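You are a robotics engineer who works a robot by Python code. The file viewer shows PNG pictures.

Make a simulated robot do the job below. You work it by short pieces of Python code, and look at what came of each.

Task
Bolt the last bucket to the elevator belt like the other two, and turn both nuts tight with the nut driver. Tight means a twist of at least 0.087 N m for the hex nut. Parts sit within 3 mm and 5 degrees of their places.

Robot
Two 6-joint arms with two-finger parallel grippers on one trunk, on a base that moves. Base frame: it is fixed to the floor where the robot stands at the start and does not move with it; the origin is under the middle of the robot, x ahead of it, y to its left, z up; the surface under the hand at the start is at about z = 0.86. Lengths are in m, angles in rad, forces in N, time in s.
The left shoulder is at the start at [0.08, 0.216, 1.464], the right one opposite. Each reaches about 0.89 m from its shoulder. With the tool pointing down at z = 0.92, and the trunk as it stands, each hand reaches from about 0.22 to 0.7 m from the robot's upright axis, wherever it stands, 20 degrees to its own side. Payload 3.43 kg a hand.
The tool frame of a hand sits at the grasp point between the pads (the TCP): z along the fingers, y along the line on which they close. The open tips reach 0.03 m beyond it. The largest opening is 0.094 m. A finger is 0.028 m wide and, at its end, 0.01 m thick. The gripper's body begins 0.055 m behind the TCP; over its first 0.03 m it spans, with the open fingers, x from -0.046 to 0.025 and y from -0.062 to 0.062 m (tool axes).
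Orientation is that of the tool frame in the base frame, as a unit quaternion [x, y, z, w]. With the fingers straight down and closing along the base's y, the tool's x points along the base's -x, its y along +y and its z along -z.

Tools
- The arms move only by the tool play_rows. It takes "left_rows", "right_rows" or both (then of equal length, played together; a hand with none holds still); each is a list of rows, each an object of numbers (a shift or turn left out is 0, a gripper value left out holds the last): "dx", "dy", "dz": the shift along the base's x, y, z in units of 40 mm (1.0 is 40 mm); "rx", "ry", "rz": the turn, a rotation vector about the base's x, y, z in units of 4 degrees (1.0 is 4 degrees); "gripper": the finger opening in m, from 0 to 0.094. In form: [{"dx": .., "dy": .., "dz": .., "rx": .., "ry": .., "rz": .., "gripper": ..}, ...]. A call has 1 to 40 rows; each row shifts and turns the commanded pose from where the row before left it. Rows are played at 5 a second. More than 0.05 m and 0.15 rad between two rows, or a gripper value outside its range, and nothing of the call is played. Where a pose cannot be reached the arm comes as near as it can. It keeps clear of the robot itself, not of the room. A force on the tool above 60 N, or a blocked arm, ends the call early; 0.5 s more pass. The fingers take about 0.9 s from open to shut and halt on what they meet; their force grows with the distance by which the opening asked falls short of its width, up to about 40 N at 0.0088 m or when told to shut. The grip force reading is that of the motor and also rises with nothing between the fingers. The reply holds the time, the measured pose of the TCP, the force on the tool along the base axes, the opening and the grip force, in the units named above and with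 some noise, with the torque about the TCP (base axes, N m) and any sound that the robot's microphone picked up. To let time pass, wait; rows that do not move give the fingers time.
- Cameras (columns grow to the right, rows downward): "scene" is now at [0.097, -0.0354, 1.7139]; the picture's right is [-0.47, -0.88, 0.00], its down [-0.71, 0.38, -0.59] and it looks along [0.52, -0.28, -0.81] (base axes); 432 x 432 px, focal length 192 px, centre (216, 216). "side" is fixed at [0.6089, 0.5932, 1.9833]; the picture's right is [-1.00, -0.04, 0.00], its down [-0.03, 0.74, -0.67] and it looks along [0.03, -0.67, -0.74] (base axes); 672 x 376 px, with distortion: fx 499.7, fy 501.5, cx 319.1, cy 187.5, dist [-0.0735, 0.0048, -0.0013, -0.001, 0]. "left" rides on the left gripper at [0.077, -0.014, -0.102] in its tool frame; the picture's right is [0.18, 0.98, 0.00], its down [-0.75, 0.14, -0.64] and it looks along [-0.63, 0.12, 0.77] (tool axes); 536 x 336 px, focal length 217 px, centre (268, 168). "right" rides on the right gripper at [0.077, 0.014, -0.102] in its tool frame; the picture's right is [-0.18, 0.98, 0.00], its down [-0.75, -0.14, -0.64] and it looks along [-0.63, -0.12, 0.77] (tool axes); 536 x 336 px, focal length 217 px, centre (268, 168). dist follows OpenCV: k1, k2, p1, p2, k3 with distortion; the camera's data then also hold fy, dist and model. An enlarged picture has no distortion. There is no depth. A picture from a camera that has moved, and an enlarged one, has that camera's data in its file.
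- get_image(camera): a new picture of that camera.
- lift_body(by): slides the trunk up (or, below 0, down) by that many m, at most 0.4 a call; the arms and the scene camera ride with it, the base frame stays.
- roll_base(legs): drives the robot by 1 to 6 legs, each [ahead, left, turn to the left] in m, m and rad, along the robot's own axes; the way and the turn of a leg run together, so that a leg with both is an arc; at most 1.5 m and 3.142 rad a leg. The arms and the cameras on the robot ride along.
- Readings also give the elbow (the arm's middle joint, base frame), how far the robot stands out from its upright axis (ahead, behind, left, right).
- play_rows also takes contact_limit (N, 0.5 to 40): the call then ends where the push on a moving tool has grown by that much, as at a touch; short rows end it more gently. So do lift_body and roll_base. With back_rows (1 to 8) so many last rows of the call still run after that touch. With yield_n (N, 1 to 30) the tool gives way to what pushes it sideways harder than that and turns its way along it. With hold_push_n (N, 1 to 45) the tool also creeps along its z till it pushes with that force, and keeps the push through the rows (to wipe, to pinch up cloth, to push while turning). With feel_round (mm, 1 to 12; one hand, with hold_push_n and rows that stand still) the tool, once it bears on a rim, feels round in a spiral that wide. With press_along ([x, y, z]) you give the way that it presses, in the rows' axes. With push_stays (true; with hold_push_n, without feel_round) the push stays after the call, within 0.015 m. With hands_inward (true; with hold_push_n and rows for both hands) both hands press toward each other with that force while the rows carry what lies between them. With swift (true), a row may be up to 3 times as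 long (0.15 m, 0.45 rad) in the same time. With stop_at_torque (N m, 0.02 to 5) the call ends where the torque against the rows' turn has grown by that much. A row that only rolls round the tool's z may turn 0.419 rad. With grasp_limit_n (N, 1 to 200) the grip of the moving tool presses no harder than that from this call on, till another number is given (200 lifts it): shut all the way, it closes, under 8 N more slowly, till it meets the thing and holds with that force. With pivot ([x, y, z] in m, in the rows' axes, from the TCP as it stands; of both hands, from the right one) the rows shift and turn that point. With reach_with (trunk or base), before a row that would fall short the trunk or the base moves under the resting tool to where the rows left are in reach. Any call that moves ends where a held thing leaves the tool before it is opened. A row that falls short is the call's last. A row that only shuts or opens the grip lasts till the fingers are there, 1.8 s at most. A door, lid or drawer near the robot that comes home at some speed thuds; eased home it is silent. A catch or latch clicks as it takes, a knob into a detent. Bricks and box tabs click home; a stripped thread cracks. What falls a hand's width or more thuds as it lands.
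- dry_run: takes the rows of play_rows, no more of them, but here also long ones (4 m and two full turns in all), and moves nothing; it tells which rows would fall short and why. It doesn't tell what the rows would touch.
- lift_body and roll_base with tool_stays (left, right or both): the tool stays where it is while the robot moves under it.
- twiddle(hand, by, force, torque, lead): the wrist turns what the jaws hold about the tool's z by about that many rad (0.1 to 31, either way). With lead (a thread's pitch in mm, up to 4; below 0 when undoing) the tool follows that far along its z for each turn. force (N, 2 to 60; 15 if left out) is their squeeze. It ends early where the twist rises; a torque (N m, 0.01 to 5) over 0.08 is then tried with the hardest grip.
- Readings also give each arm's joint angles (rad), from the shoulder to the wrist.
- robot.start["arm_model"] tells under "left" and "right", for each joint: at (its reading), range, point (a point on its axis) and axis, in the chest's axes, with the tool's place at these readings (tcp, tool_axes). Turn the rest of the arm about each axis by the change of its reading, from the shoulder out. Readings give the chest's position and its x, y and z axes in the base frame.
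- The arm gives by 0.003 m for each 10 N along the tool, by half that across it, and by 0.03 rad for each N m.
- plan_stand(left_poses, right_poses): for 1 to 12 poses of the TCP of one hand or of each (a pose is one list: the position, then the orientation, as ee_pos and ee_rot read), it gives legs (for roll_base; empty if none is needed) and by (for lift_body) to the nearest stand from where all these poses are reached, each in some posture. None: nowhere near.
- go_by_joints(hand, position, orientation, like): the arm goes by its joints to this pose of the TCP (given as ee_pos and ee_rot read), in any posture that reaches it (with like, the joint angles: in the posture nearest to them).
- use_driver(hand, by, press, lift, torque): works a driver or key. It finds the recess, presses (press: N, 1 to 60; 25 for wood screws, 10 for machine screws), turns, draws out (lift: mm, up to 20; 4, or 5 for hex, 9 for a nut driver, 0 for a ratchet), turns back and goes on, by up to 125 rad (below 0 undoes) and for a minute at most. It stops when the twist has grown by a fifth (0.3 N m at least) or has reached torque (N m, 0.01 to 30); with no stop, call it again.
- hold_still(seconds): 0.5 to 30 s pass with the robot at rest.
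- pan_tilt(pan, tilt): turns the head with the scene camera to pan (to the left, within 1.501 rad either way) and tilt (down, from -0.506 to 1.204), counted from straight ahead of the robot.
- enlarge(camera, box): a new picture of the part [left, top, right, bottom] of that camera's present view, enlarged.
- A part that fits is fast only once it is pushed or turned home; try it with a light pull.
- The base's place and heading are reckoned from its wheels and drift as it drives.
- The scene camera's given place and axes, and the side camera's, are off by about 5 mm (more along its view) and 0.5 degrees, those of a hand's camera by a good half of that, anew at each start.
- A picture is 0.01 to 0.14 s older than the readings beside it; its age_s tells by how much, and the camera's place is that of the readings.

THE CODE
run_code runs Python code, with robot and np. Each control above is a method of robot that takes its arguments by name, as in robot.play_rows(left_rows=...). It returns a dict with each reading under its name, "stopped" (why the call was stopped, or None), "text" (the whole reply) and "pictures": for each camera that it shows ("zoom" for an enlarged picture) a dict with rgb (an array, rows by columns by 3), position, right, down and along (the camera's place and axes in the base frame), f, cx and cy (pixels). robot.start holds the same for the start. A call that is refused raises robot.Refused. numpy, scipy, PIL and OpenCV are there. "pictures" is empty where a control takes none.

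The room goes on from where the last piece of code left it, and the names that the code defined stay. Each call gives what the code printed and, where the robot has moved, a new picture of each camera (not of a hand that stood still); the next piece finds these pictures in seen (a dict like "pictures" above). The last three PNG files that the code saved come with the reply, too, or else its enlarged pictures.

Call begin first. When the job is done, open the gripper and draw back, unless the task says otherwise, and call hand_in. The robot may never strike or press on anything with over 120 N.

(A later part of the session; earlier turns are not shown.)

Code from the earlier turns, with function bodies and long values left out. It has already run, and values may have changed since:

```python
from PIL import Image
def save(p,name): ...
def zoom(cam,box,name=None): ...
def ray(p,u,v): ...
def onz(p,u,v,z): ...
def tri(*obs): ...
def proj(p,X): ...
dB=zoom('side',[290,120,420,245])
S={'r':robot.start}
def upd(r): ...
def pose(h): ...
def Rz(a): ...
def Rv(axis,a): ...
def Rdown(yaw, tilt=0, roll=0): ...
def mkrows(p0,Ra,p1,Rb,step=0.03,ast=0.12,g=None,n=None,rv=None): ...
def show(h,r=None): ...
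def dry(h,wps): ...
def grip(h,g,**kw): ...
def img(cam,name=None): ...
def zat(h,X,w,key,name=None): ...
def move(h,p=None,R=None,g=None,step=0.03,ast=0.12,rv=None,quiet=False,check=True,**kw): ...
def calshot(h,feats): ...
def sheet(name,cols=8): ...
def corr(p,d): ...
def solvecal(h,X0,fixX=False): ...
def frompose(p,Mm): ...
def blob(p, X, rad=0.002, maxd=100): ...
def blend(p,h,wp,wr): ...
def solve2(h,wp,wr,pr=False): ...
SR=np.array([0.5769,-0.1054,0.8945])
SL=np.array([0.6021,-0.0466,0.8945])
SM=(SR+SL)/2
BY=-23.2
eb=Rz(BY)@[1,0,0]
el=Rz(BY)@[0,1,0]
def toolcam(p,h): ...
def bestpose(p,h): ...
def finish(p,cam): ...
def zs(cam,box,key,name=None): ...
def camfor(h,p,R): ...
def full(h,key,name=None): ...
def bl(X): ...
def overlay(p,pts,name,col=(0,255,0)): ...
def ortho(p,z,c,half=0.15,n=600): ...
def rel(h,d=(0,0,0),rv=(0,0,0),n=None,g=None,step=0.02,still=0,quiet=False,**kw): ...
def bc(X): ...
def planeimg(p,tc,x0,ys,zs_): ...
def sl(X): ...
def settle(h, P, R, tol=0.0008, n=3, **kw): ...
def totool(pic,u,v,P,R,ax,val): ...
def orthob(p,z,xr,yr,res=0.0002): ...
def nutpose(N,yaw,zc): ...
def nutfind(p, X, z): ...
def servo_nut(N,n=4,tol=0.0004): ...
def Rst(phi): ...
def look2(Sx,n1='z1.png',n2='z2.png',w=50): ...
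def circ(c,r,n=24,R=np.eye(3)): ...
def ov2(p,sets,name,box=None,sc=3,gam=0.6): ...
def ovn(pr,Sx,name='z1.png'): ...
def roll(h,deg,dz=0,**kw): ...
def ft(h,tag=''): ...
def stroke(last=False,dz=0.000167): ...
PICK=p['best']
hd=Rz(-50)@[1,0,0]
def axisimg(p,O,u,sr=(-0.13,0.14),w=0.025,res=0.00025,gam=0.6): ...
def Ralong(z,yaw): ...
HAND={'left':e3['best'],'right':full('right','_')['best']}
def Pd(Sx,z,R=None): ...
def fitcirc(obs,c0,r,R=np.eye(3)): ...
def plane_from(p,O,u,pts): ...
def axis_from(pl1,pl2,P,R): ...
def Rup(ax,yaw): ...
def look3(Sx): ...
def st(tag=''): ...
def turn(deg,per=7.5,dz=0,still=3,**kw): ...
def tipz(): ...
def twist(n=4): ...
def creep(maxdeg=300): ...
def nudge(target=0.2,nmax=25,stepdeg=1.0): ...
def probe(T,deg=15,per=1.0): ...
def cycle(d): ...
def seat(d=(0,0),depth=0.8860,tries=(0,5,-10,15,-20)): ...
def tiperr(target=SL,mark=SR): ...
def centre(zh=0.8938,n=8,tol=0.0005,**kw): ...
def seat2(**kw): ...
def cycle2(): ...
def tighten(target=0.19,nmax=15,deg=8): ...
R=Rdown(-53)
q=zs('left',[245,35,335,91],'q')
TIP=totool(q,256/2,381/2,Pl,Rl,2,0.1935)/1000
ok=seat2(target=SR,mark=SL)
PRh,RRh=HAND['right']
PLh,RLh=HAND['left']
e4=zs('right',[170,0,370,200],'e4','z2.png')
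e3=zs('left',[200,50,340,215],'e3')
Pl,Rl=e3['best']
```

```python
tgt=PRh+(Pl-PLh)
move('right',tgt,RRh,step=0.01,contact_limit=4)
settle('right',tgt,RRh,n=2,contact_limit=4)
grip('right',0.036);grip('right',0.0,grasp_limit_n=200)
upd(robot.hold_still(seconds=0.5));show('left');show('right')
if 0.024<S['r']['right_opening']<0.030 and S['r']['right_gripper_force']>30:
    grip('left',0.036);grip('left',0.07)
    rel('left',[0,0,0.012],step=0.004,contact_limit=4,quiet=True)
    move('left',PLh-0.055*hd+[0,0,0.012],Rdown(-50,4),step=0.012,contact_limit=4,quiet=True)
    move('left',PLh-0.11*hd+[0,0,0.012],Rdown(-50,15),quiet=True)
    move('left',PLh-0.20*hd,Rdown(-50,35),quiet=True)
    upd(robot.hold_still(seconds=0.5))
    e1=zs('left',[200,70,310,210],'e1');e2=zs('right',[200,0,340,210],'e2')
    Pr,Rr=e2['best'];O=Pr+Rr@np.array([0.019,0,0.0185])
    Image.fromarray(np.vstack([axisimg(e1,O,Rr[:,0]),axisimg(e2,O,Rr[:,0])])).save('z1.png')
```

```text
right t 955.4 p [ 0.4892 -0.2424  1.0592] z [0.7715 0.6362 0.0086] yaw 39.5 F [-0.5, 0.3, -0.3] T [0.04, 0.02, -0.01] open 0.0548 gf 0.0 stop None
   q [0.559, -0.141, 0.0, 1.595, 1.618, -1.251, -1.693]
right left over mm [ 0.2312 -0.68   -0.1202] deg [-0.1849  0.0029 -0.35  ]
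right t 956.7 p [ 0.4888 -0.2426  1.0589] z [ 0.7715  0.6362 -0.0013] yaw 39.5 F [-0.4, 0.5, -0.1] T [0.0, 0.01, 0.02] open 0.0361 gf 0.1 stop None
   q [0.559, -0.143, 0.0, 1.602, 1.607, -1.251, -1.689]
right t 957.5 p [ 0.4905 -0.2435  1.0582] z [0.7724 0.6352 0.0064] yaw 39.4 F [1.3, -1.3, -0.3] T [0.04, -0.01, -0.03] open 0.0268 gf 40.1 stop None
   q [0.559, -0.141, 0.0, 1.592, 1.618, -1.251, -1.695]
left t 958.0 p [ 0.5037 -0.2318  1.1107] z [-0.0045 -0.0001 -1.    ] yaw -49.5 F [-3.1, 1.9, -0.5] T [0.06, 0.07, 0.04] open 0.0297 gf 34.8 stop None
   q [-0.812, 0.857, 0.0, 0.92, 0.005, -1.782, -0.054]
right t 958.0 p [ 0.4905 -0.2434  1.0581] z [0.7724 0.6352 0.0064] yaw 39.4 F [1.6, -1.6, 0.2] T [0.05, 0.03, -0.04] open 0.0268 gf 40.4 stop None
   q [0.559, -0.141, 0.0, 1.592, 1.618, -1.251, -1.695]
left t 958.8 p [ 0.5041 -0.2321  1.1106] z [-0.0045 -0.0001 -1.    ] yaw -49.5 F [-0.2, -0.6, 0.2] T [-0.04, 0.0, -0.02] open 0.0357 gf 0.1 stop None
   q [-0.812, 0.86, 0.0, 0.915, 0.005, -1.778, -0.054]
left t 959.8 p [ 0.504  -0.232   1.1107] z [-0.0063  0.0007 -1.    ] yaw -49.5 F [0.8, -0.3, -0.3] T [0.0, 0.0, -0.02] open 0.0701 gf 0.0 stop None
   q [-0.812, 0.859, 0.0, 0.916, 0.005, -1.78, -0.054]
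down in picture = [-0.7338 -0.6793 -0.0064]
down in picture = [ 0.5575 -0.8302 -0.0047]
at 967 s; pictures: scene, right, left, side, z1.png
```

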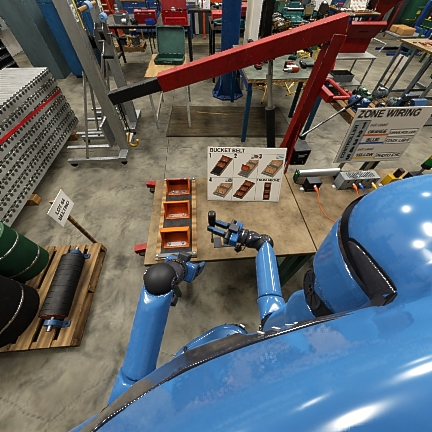

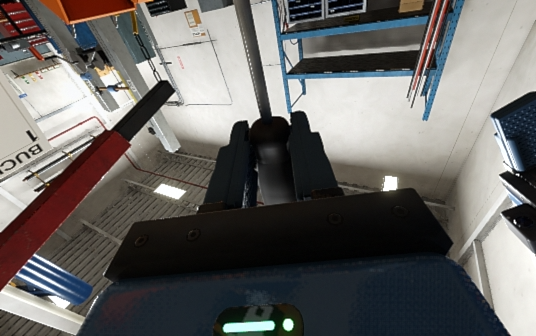

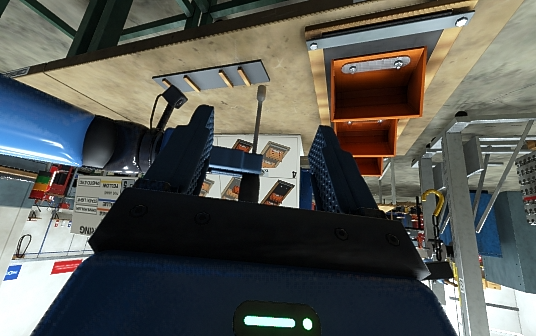

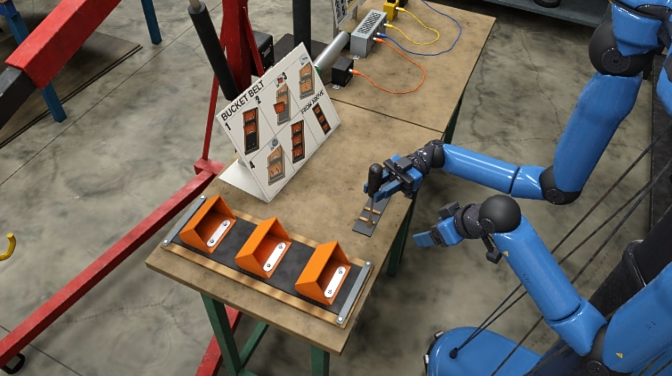

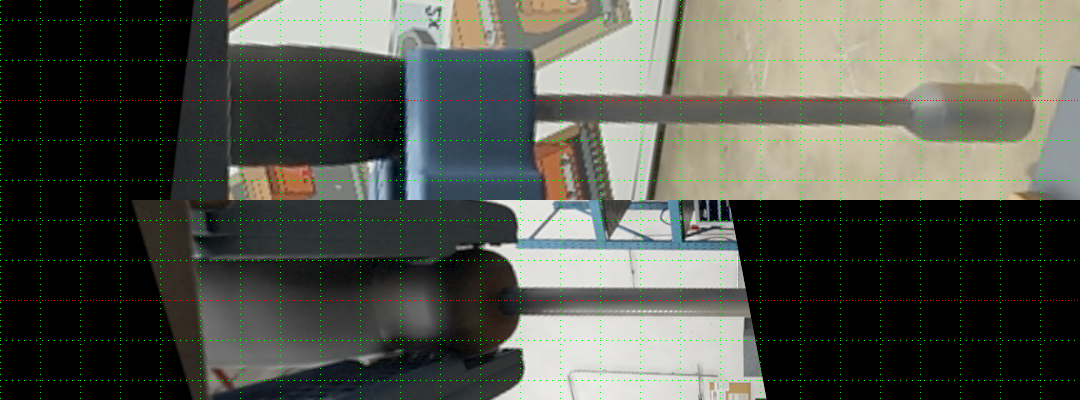

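```python
move('left',[0.45,0.16,1.14],Rdown(-40,42),g=0.094,quiet=True)
move('right',[0.50,-0.32,1.08],Rdown(45,60),step=0.02,ast=0.08,quiet=True)
move('right',[0.53,-0.42,1.08],Rdown(50,25),quiet=True)
PP,RP=PICK
move('right',PP+[0,0,0.19],RP,quiet=True)
r=upd(robot.lift_body(by=-0.135));show('right');print(r['chest position'])
move('right',PP+[0,0,0.012],RP,step=0.008,contact_limit=4)
rel('right',[0,0,-0.016],step=0.001,contact_limit=2.5)
upd(robot.hold_still(seconds=0.5));show('right');print(S['r']['right_mean force'])
zoom('side',[290,100,400,200],'z2.png');
```

```text
right t 977.2 p [ 0.5743 -0.5359  0.9452] z [ 0.0342  0.0503 -0.9981] yaw 56.8 F [-0.4, 0.5, -0.9] T [0.07, -0.03, -0.01] open 0.0268 gf 39.8 stop None
   q [0.597, 0.737, 0.0, 1.056, 0.061, -1.791, -1.574]
[0.0006, -0.0017, 1.3605]
right t 979.3 p [ 0.5743 -0.5368  0.9055] z [ 0.0356  0.0394 -0.9986] yaw 56.2 F [1.0, -0.1, -1.6] T [0.03, -0.05, -0.01] open 0.0268 gf 40.0 stop None
   q [0.595, 0.726, 0.0, 0.948, 0.054, -1.665, -1.573]
right t 983.2 p [ 0.5758 -0.5375  0.8904] z [ 0.0311  0.0393 -0.9987] yaw 56.4 F [-0.7, -0.2, 1.1] T [-0.02, 0.03, 0.0] open 0.0268 gf 39.5 stop stopped in row 16 (right hand): the force on the tool changed by as much as was asked; the commanded pose now lies on the row's line, as far along as the tool got
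   q [0.595, 0.735, 0.0, 0.885, 0.051, -1.616, -1.578]
right t 983.7 p [ 0.5758 -0.5375  0.8904] z [ 0.0311  0.0393 -0.9987] yaw 56.4 F [0.3, 0.0, 1.1] T [0.05, 0.01, -0.01] open 0.0268 gf 39.6 stop None
   q [0.595, 0.735, 0.0, 0.885, 0.051, -1.616, -1.578]
[-0.3, 0.06, 1.15]
at 984 s; pictures: scene, right, left, side, z2.png
```

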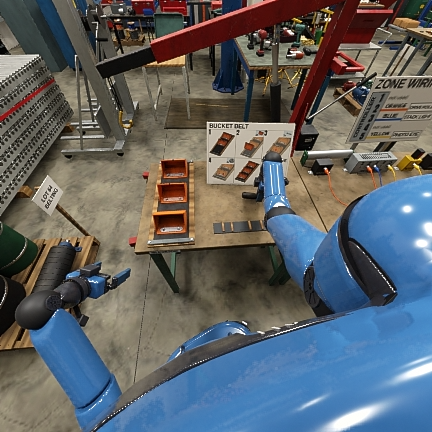

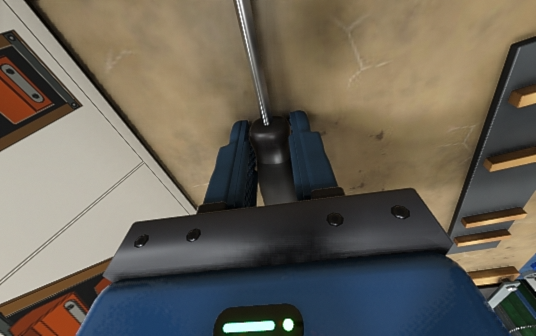

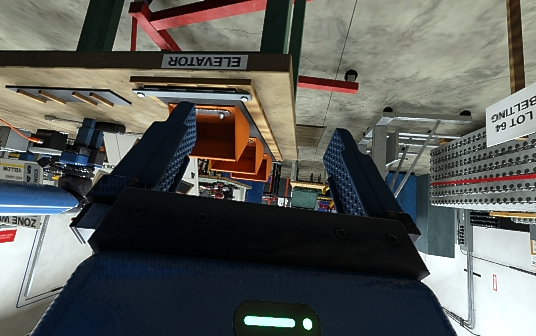

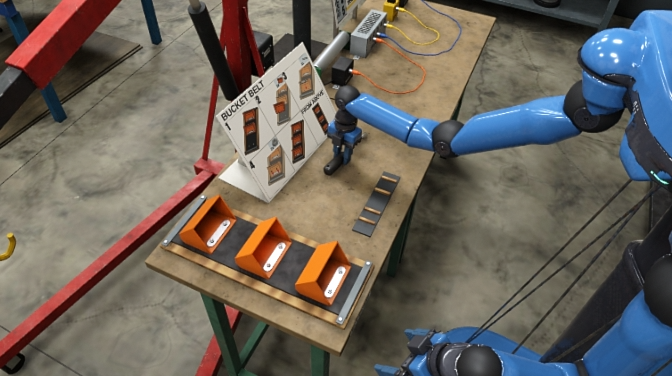

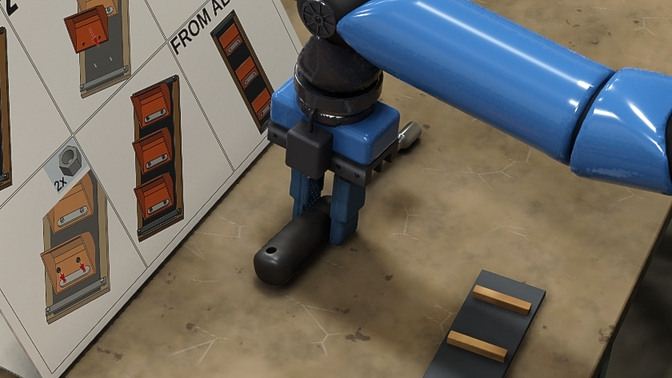

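```python
rel('right',[0,0,0.0005],n=1,still=1,quiet=True)
grip('right',0.033);upd(robot.hold_still(seconds=1.5))
grip('right',0.05);upd(robot.hold_still(seconds=1.0))
rel('right',[0,0,0.06],step=0.008,contact_limit=4)
r=upd(robot.lift_body(by=0.10));show('right')
move('right',[0.47,-0.46,1.06],Rdown(0,25),g=0.094,quiet=True)
upd(robot.hold_still(seconds=2))
zoom('side',[290,120,420,245],'z1.png');save(dB,'z2.png')
```

```text
right t 985.1 p [ 0.5754 -0.5378  0.8916] z [ 0.0328  0.0403 -0.9986] yaw 56.5 F [-0.1, -0.5, -0.3] T [-0.02, 0.01, 0.01] open 0.0328 gf 0.1 stop None
   q [0.595, 0.735, 0.0, 0.887, 0.052, -1.618, -1.578]
right t 987.4 p [ 0.5744 -0.537   0.8907] z [ 0.0328  0.0403 -0.9986] yaw 56.5 F [0.2, -0.8, -0.5] T [0.01, 0.0, -0.03] open 0.05 gf 0.0 stop None
   q [0.595, 0.731, 0.0, 0.892, 0.052, -1.62, -1.578]
right t 991.3 p [ 0.575  -0.5364  0.9515] z [ 0.0328  0.0403 -0.9986] yaw 56.5 F [0.0, -0.7, 0.3] T [-0.01, 0.0, 0.01] open 0.05 gf 0.0 stop None
   q [0.595, 0.74, 0.0, 1.065, 0.054, -1.801, -1.567]
right t 993.1 p [ 0.5757 -0.537   1.0501] z [ 0.0301  0.0411 -0.9987] yaw 56.5 F [0.3, -0.2, 0.0] T [-0.05, -0.02, 0.01] open 0.05 gf 0.0 stop None
   q [0.593, 0.738, 0.0, 1.066, 0.054, -1.799, -1.567]
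at 997 s; pictures: scene, right, left, side, z1.png, z2.png
```

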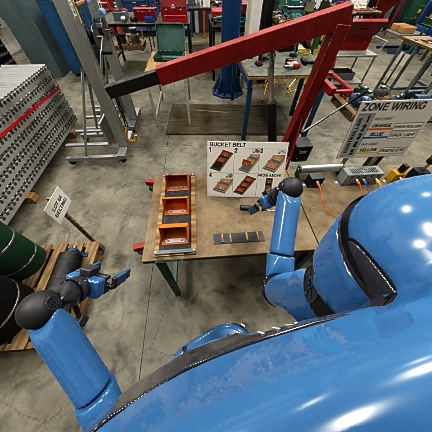

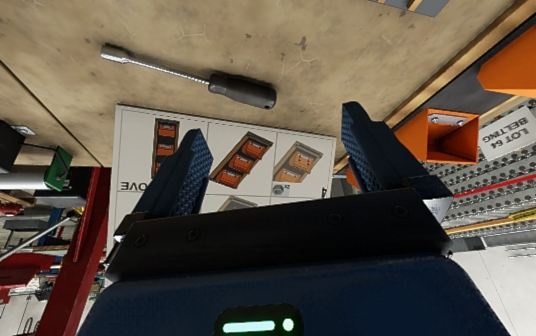

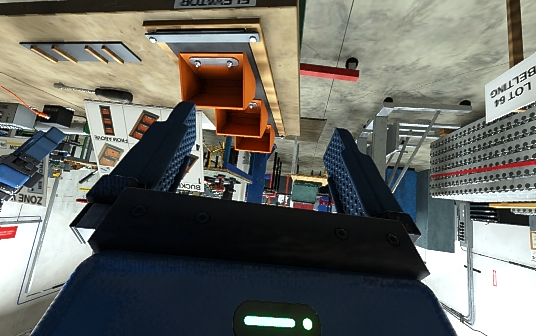

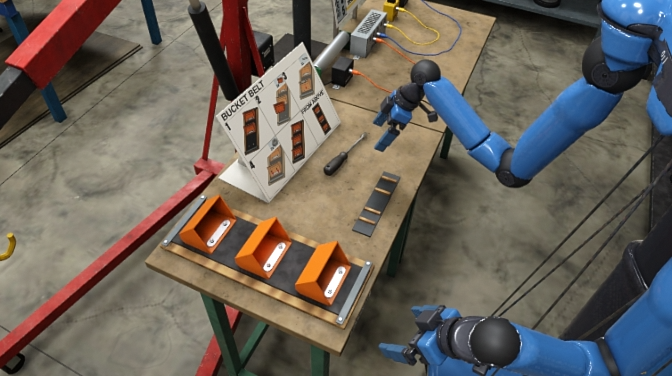

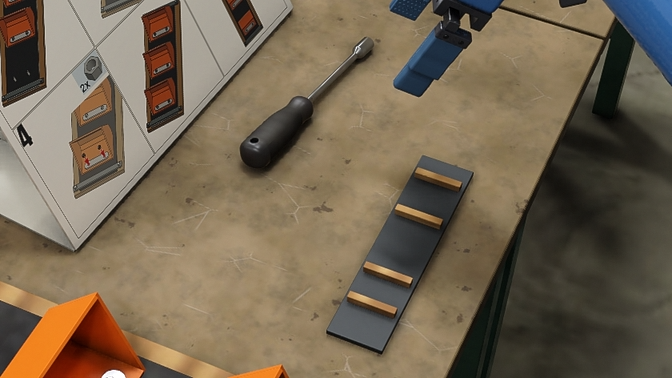

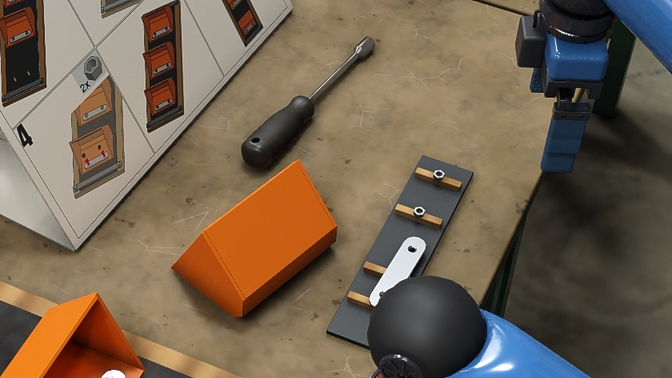

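```python
move('left',[0.53,-0.045,1.02],Rdown(BY,25),quiet=True)
upd(robot.hold_still(seconds=0.7))
f1=zat('left',SM+[0.01,-0.004,0.01],170,'f1','z1.png')
f2=zat('left',SM+0.175*eb+[0,0,0.01],110,'f2')
ov2(f1,[(np.array([[SM[0],SM[1],0]+0.001*(x*eb+y*el)+[0,0,z] for x,y,z in[(-17.5,-63.5,0.8815),(-17.5,63.5,0.8815),(25.4,63.5,0.9665),(25.4,-63.5,0.9665),(0,48,0.8845),(0,-48,0.8845)]]),(0,255,0))],'z1.png',None,2,0.8)
move('left',[0.45,0.18,1.08],Rdown(-35,35),quiet=True)
upd(robot.hold_still(seconds=1));show('left');show('right')
zoom('side',[150,170,390,345],'z2.png');zoom('scene',[145,165,225,260],'z3.png')
```

```text
left t 1003.6 p [0.4459 0.18   1.0787] z [ 0.4699 -0.3304 -0.8186] yaw -35.1 F [-0.2, -0.3, 0.1] T [0.01, 0.02, 0.02] open 0.0937 gf 0.1 stop None
   q [0.115, -0.136, 0.0, 2.309, 0.393, -1.679, -0.585]
right t 1003.6 p [ 0.4677 -0.4599  1.0607] z [ 0.4294 -0.002  -0.9031] yaw -0.0 F [0.4, -0.3, 0.1] T [0.0, 0.02, 0.01] open 0.0943 gf 0.0 stop None
   q [0.681, 0.169, 0.0, 1.958, 0.278, -1.765, -0.578]
at 1004 s; pictures: scene, left, side, z1.png, z2.png, z3.png
```

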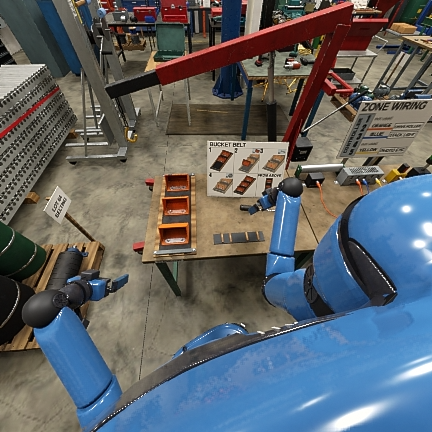

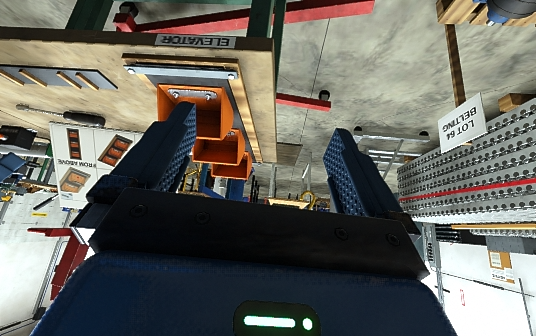

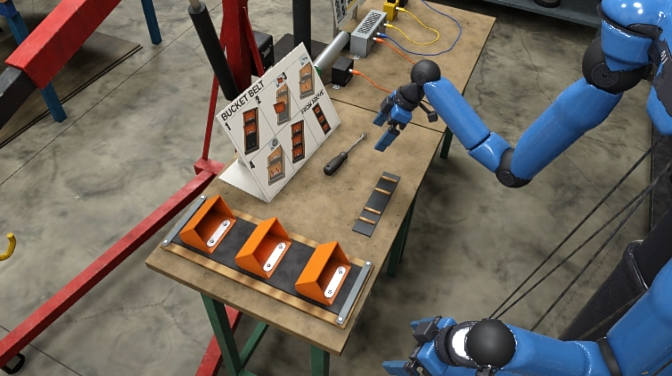

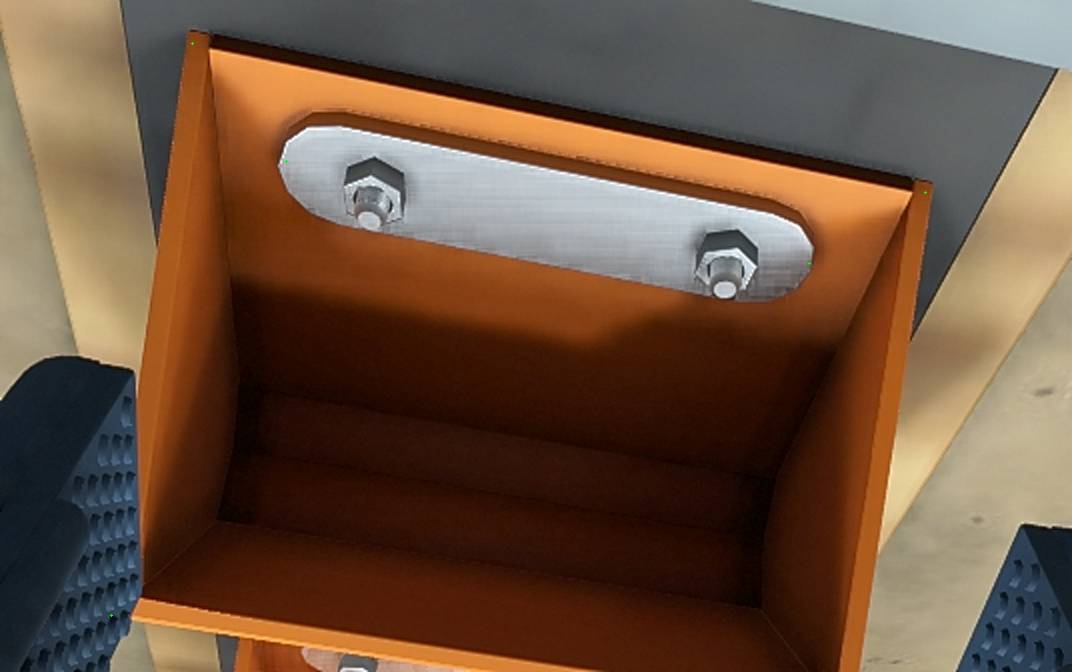

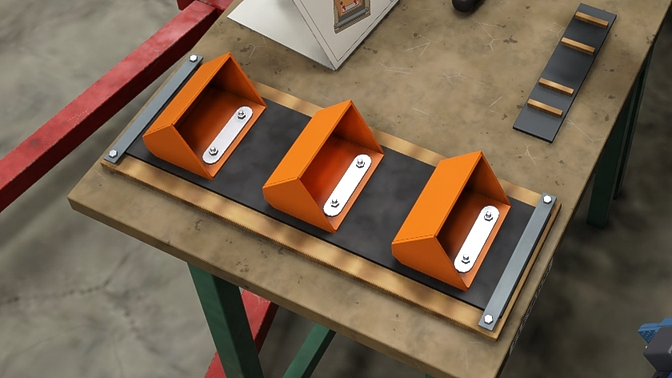

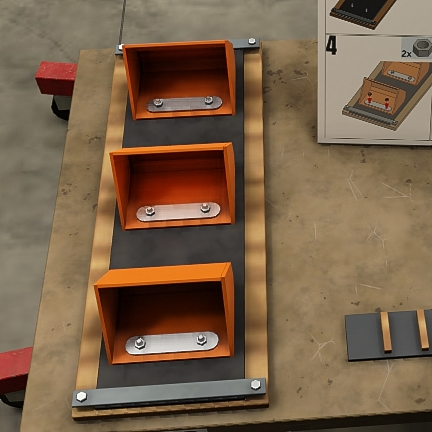

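Request:
hand_in()

```text
Handed in.
```

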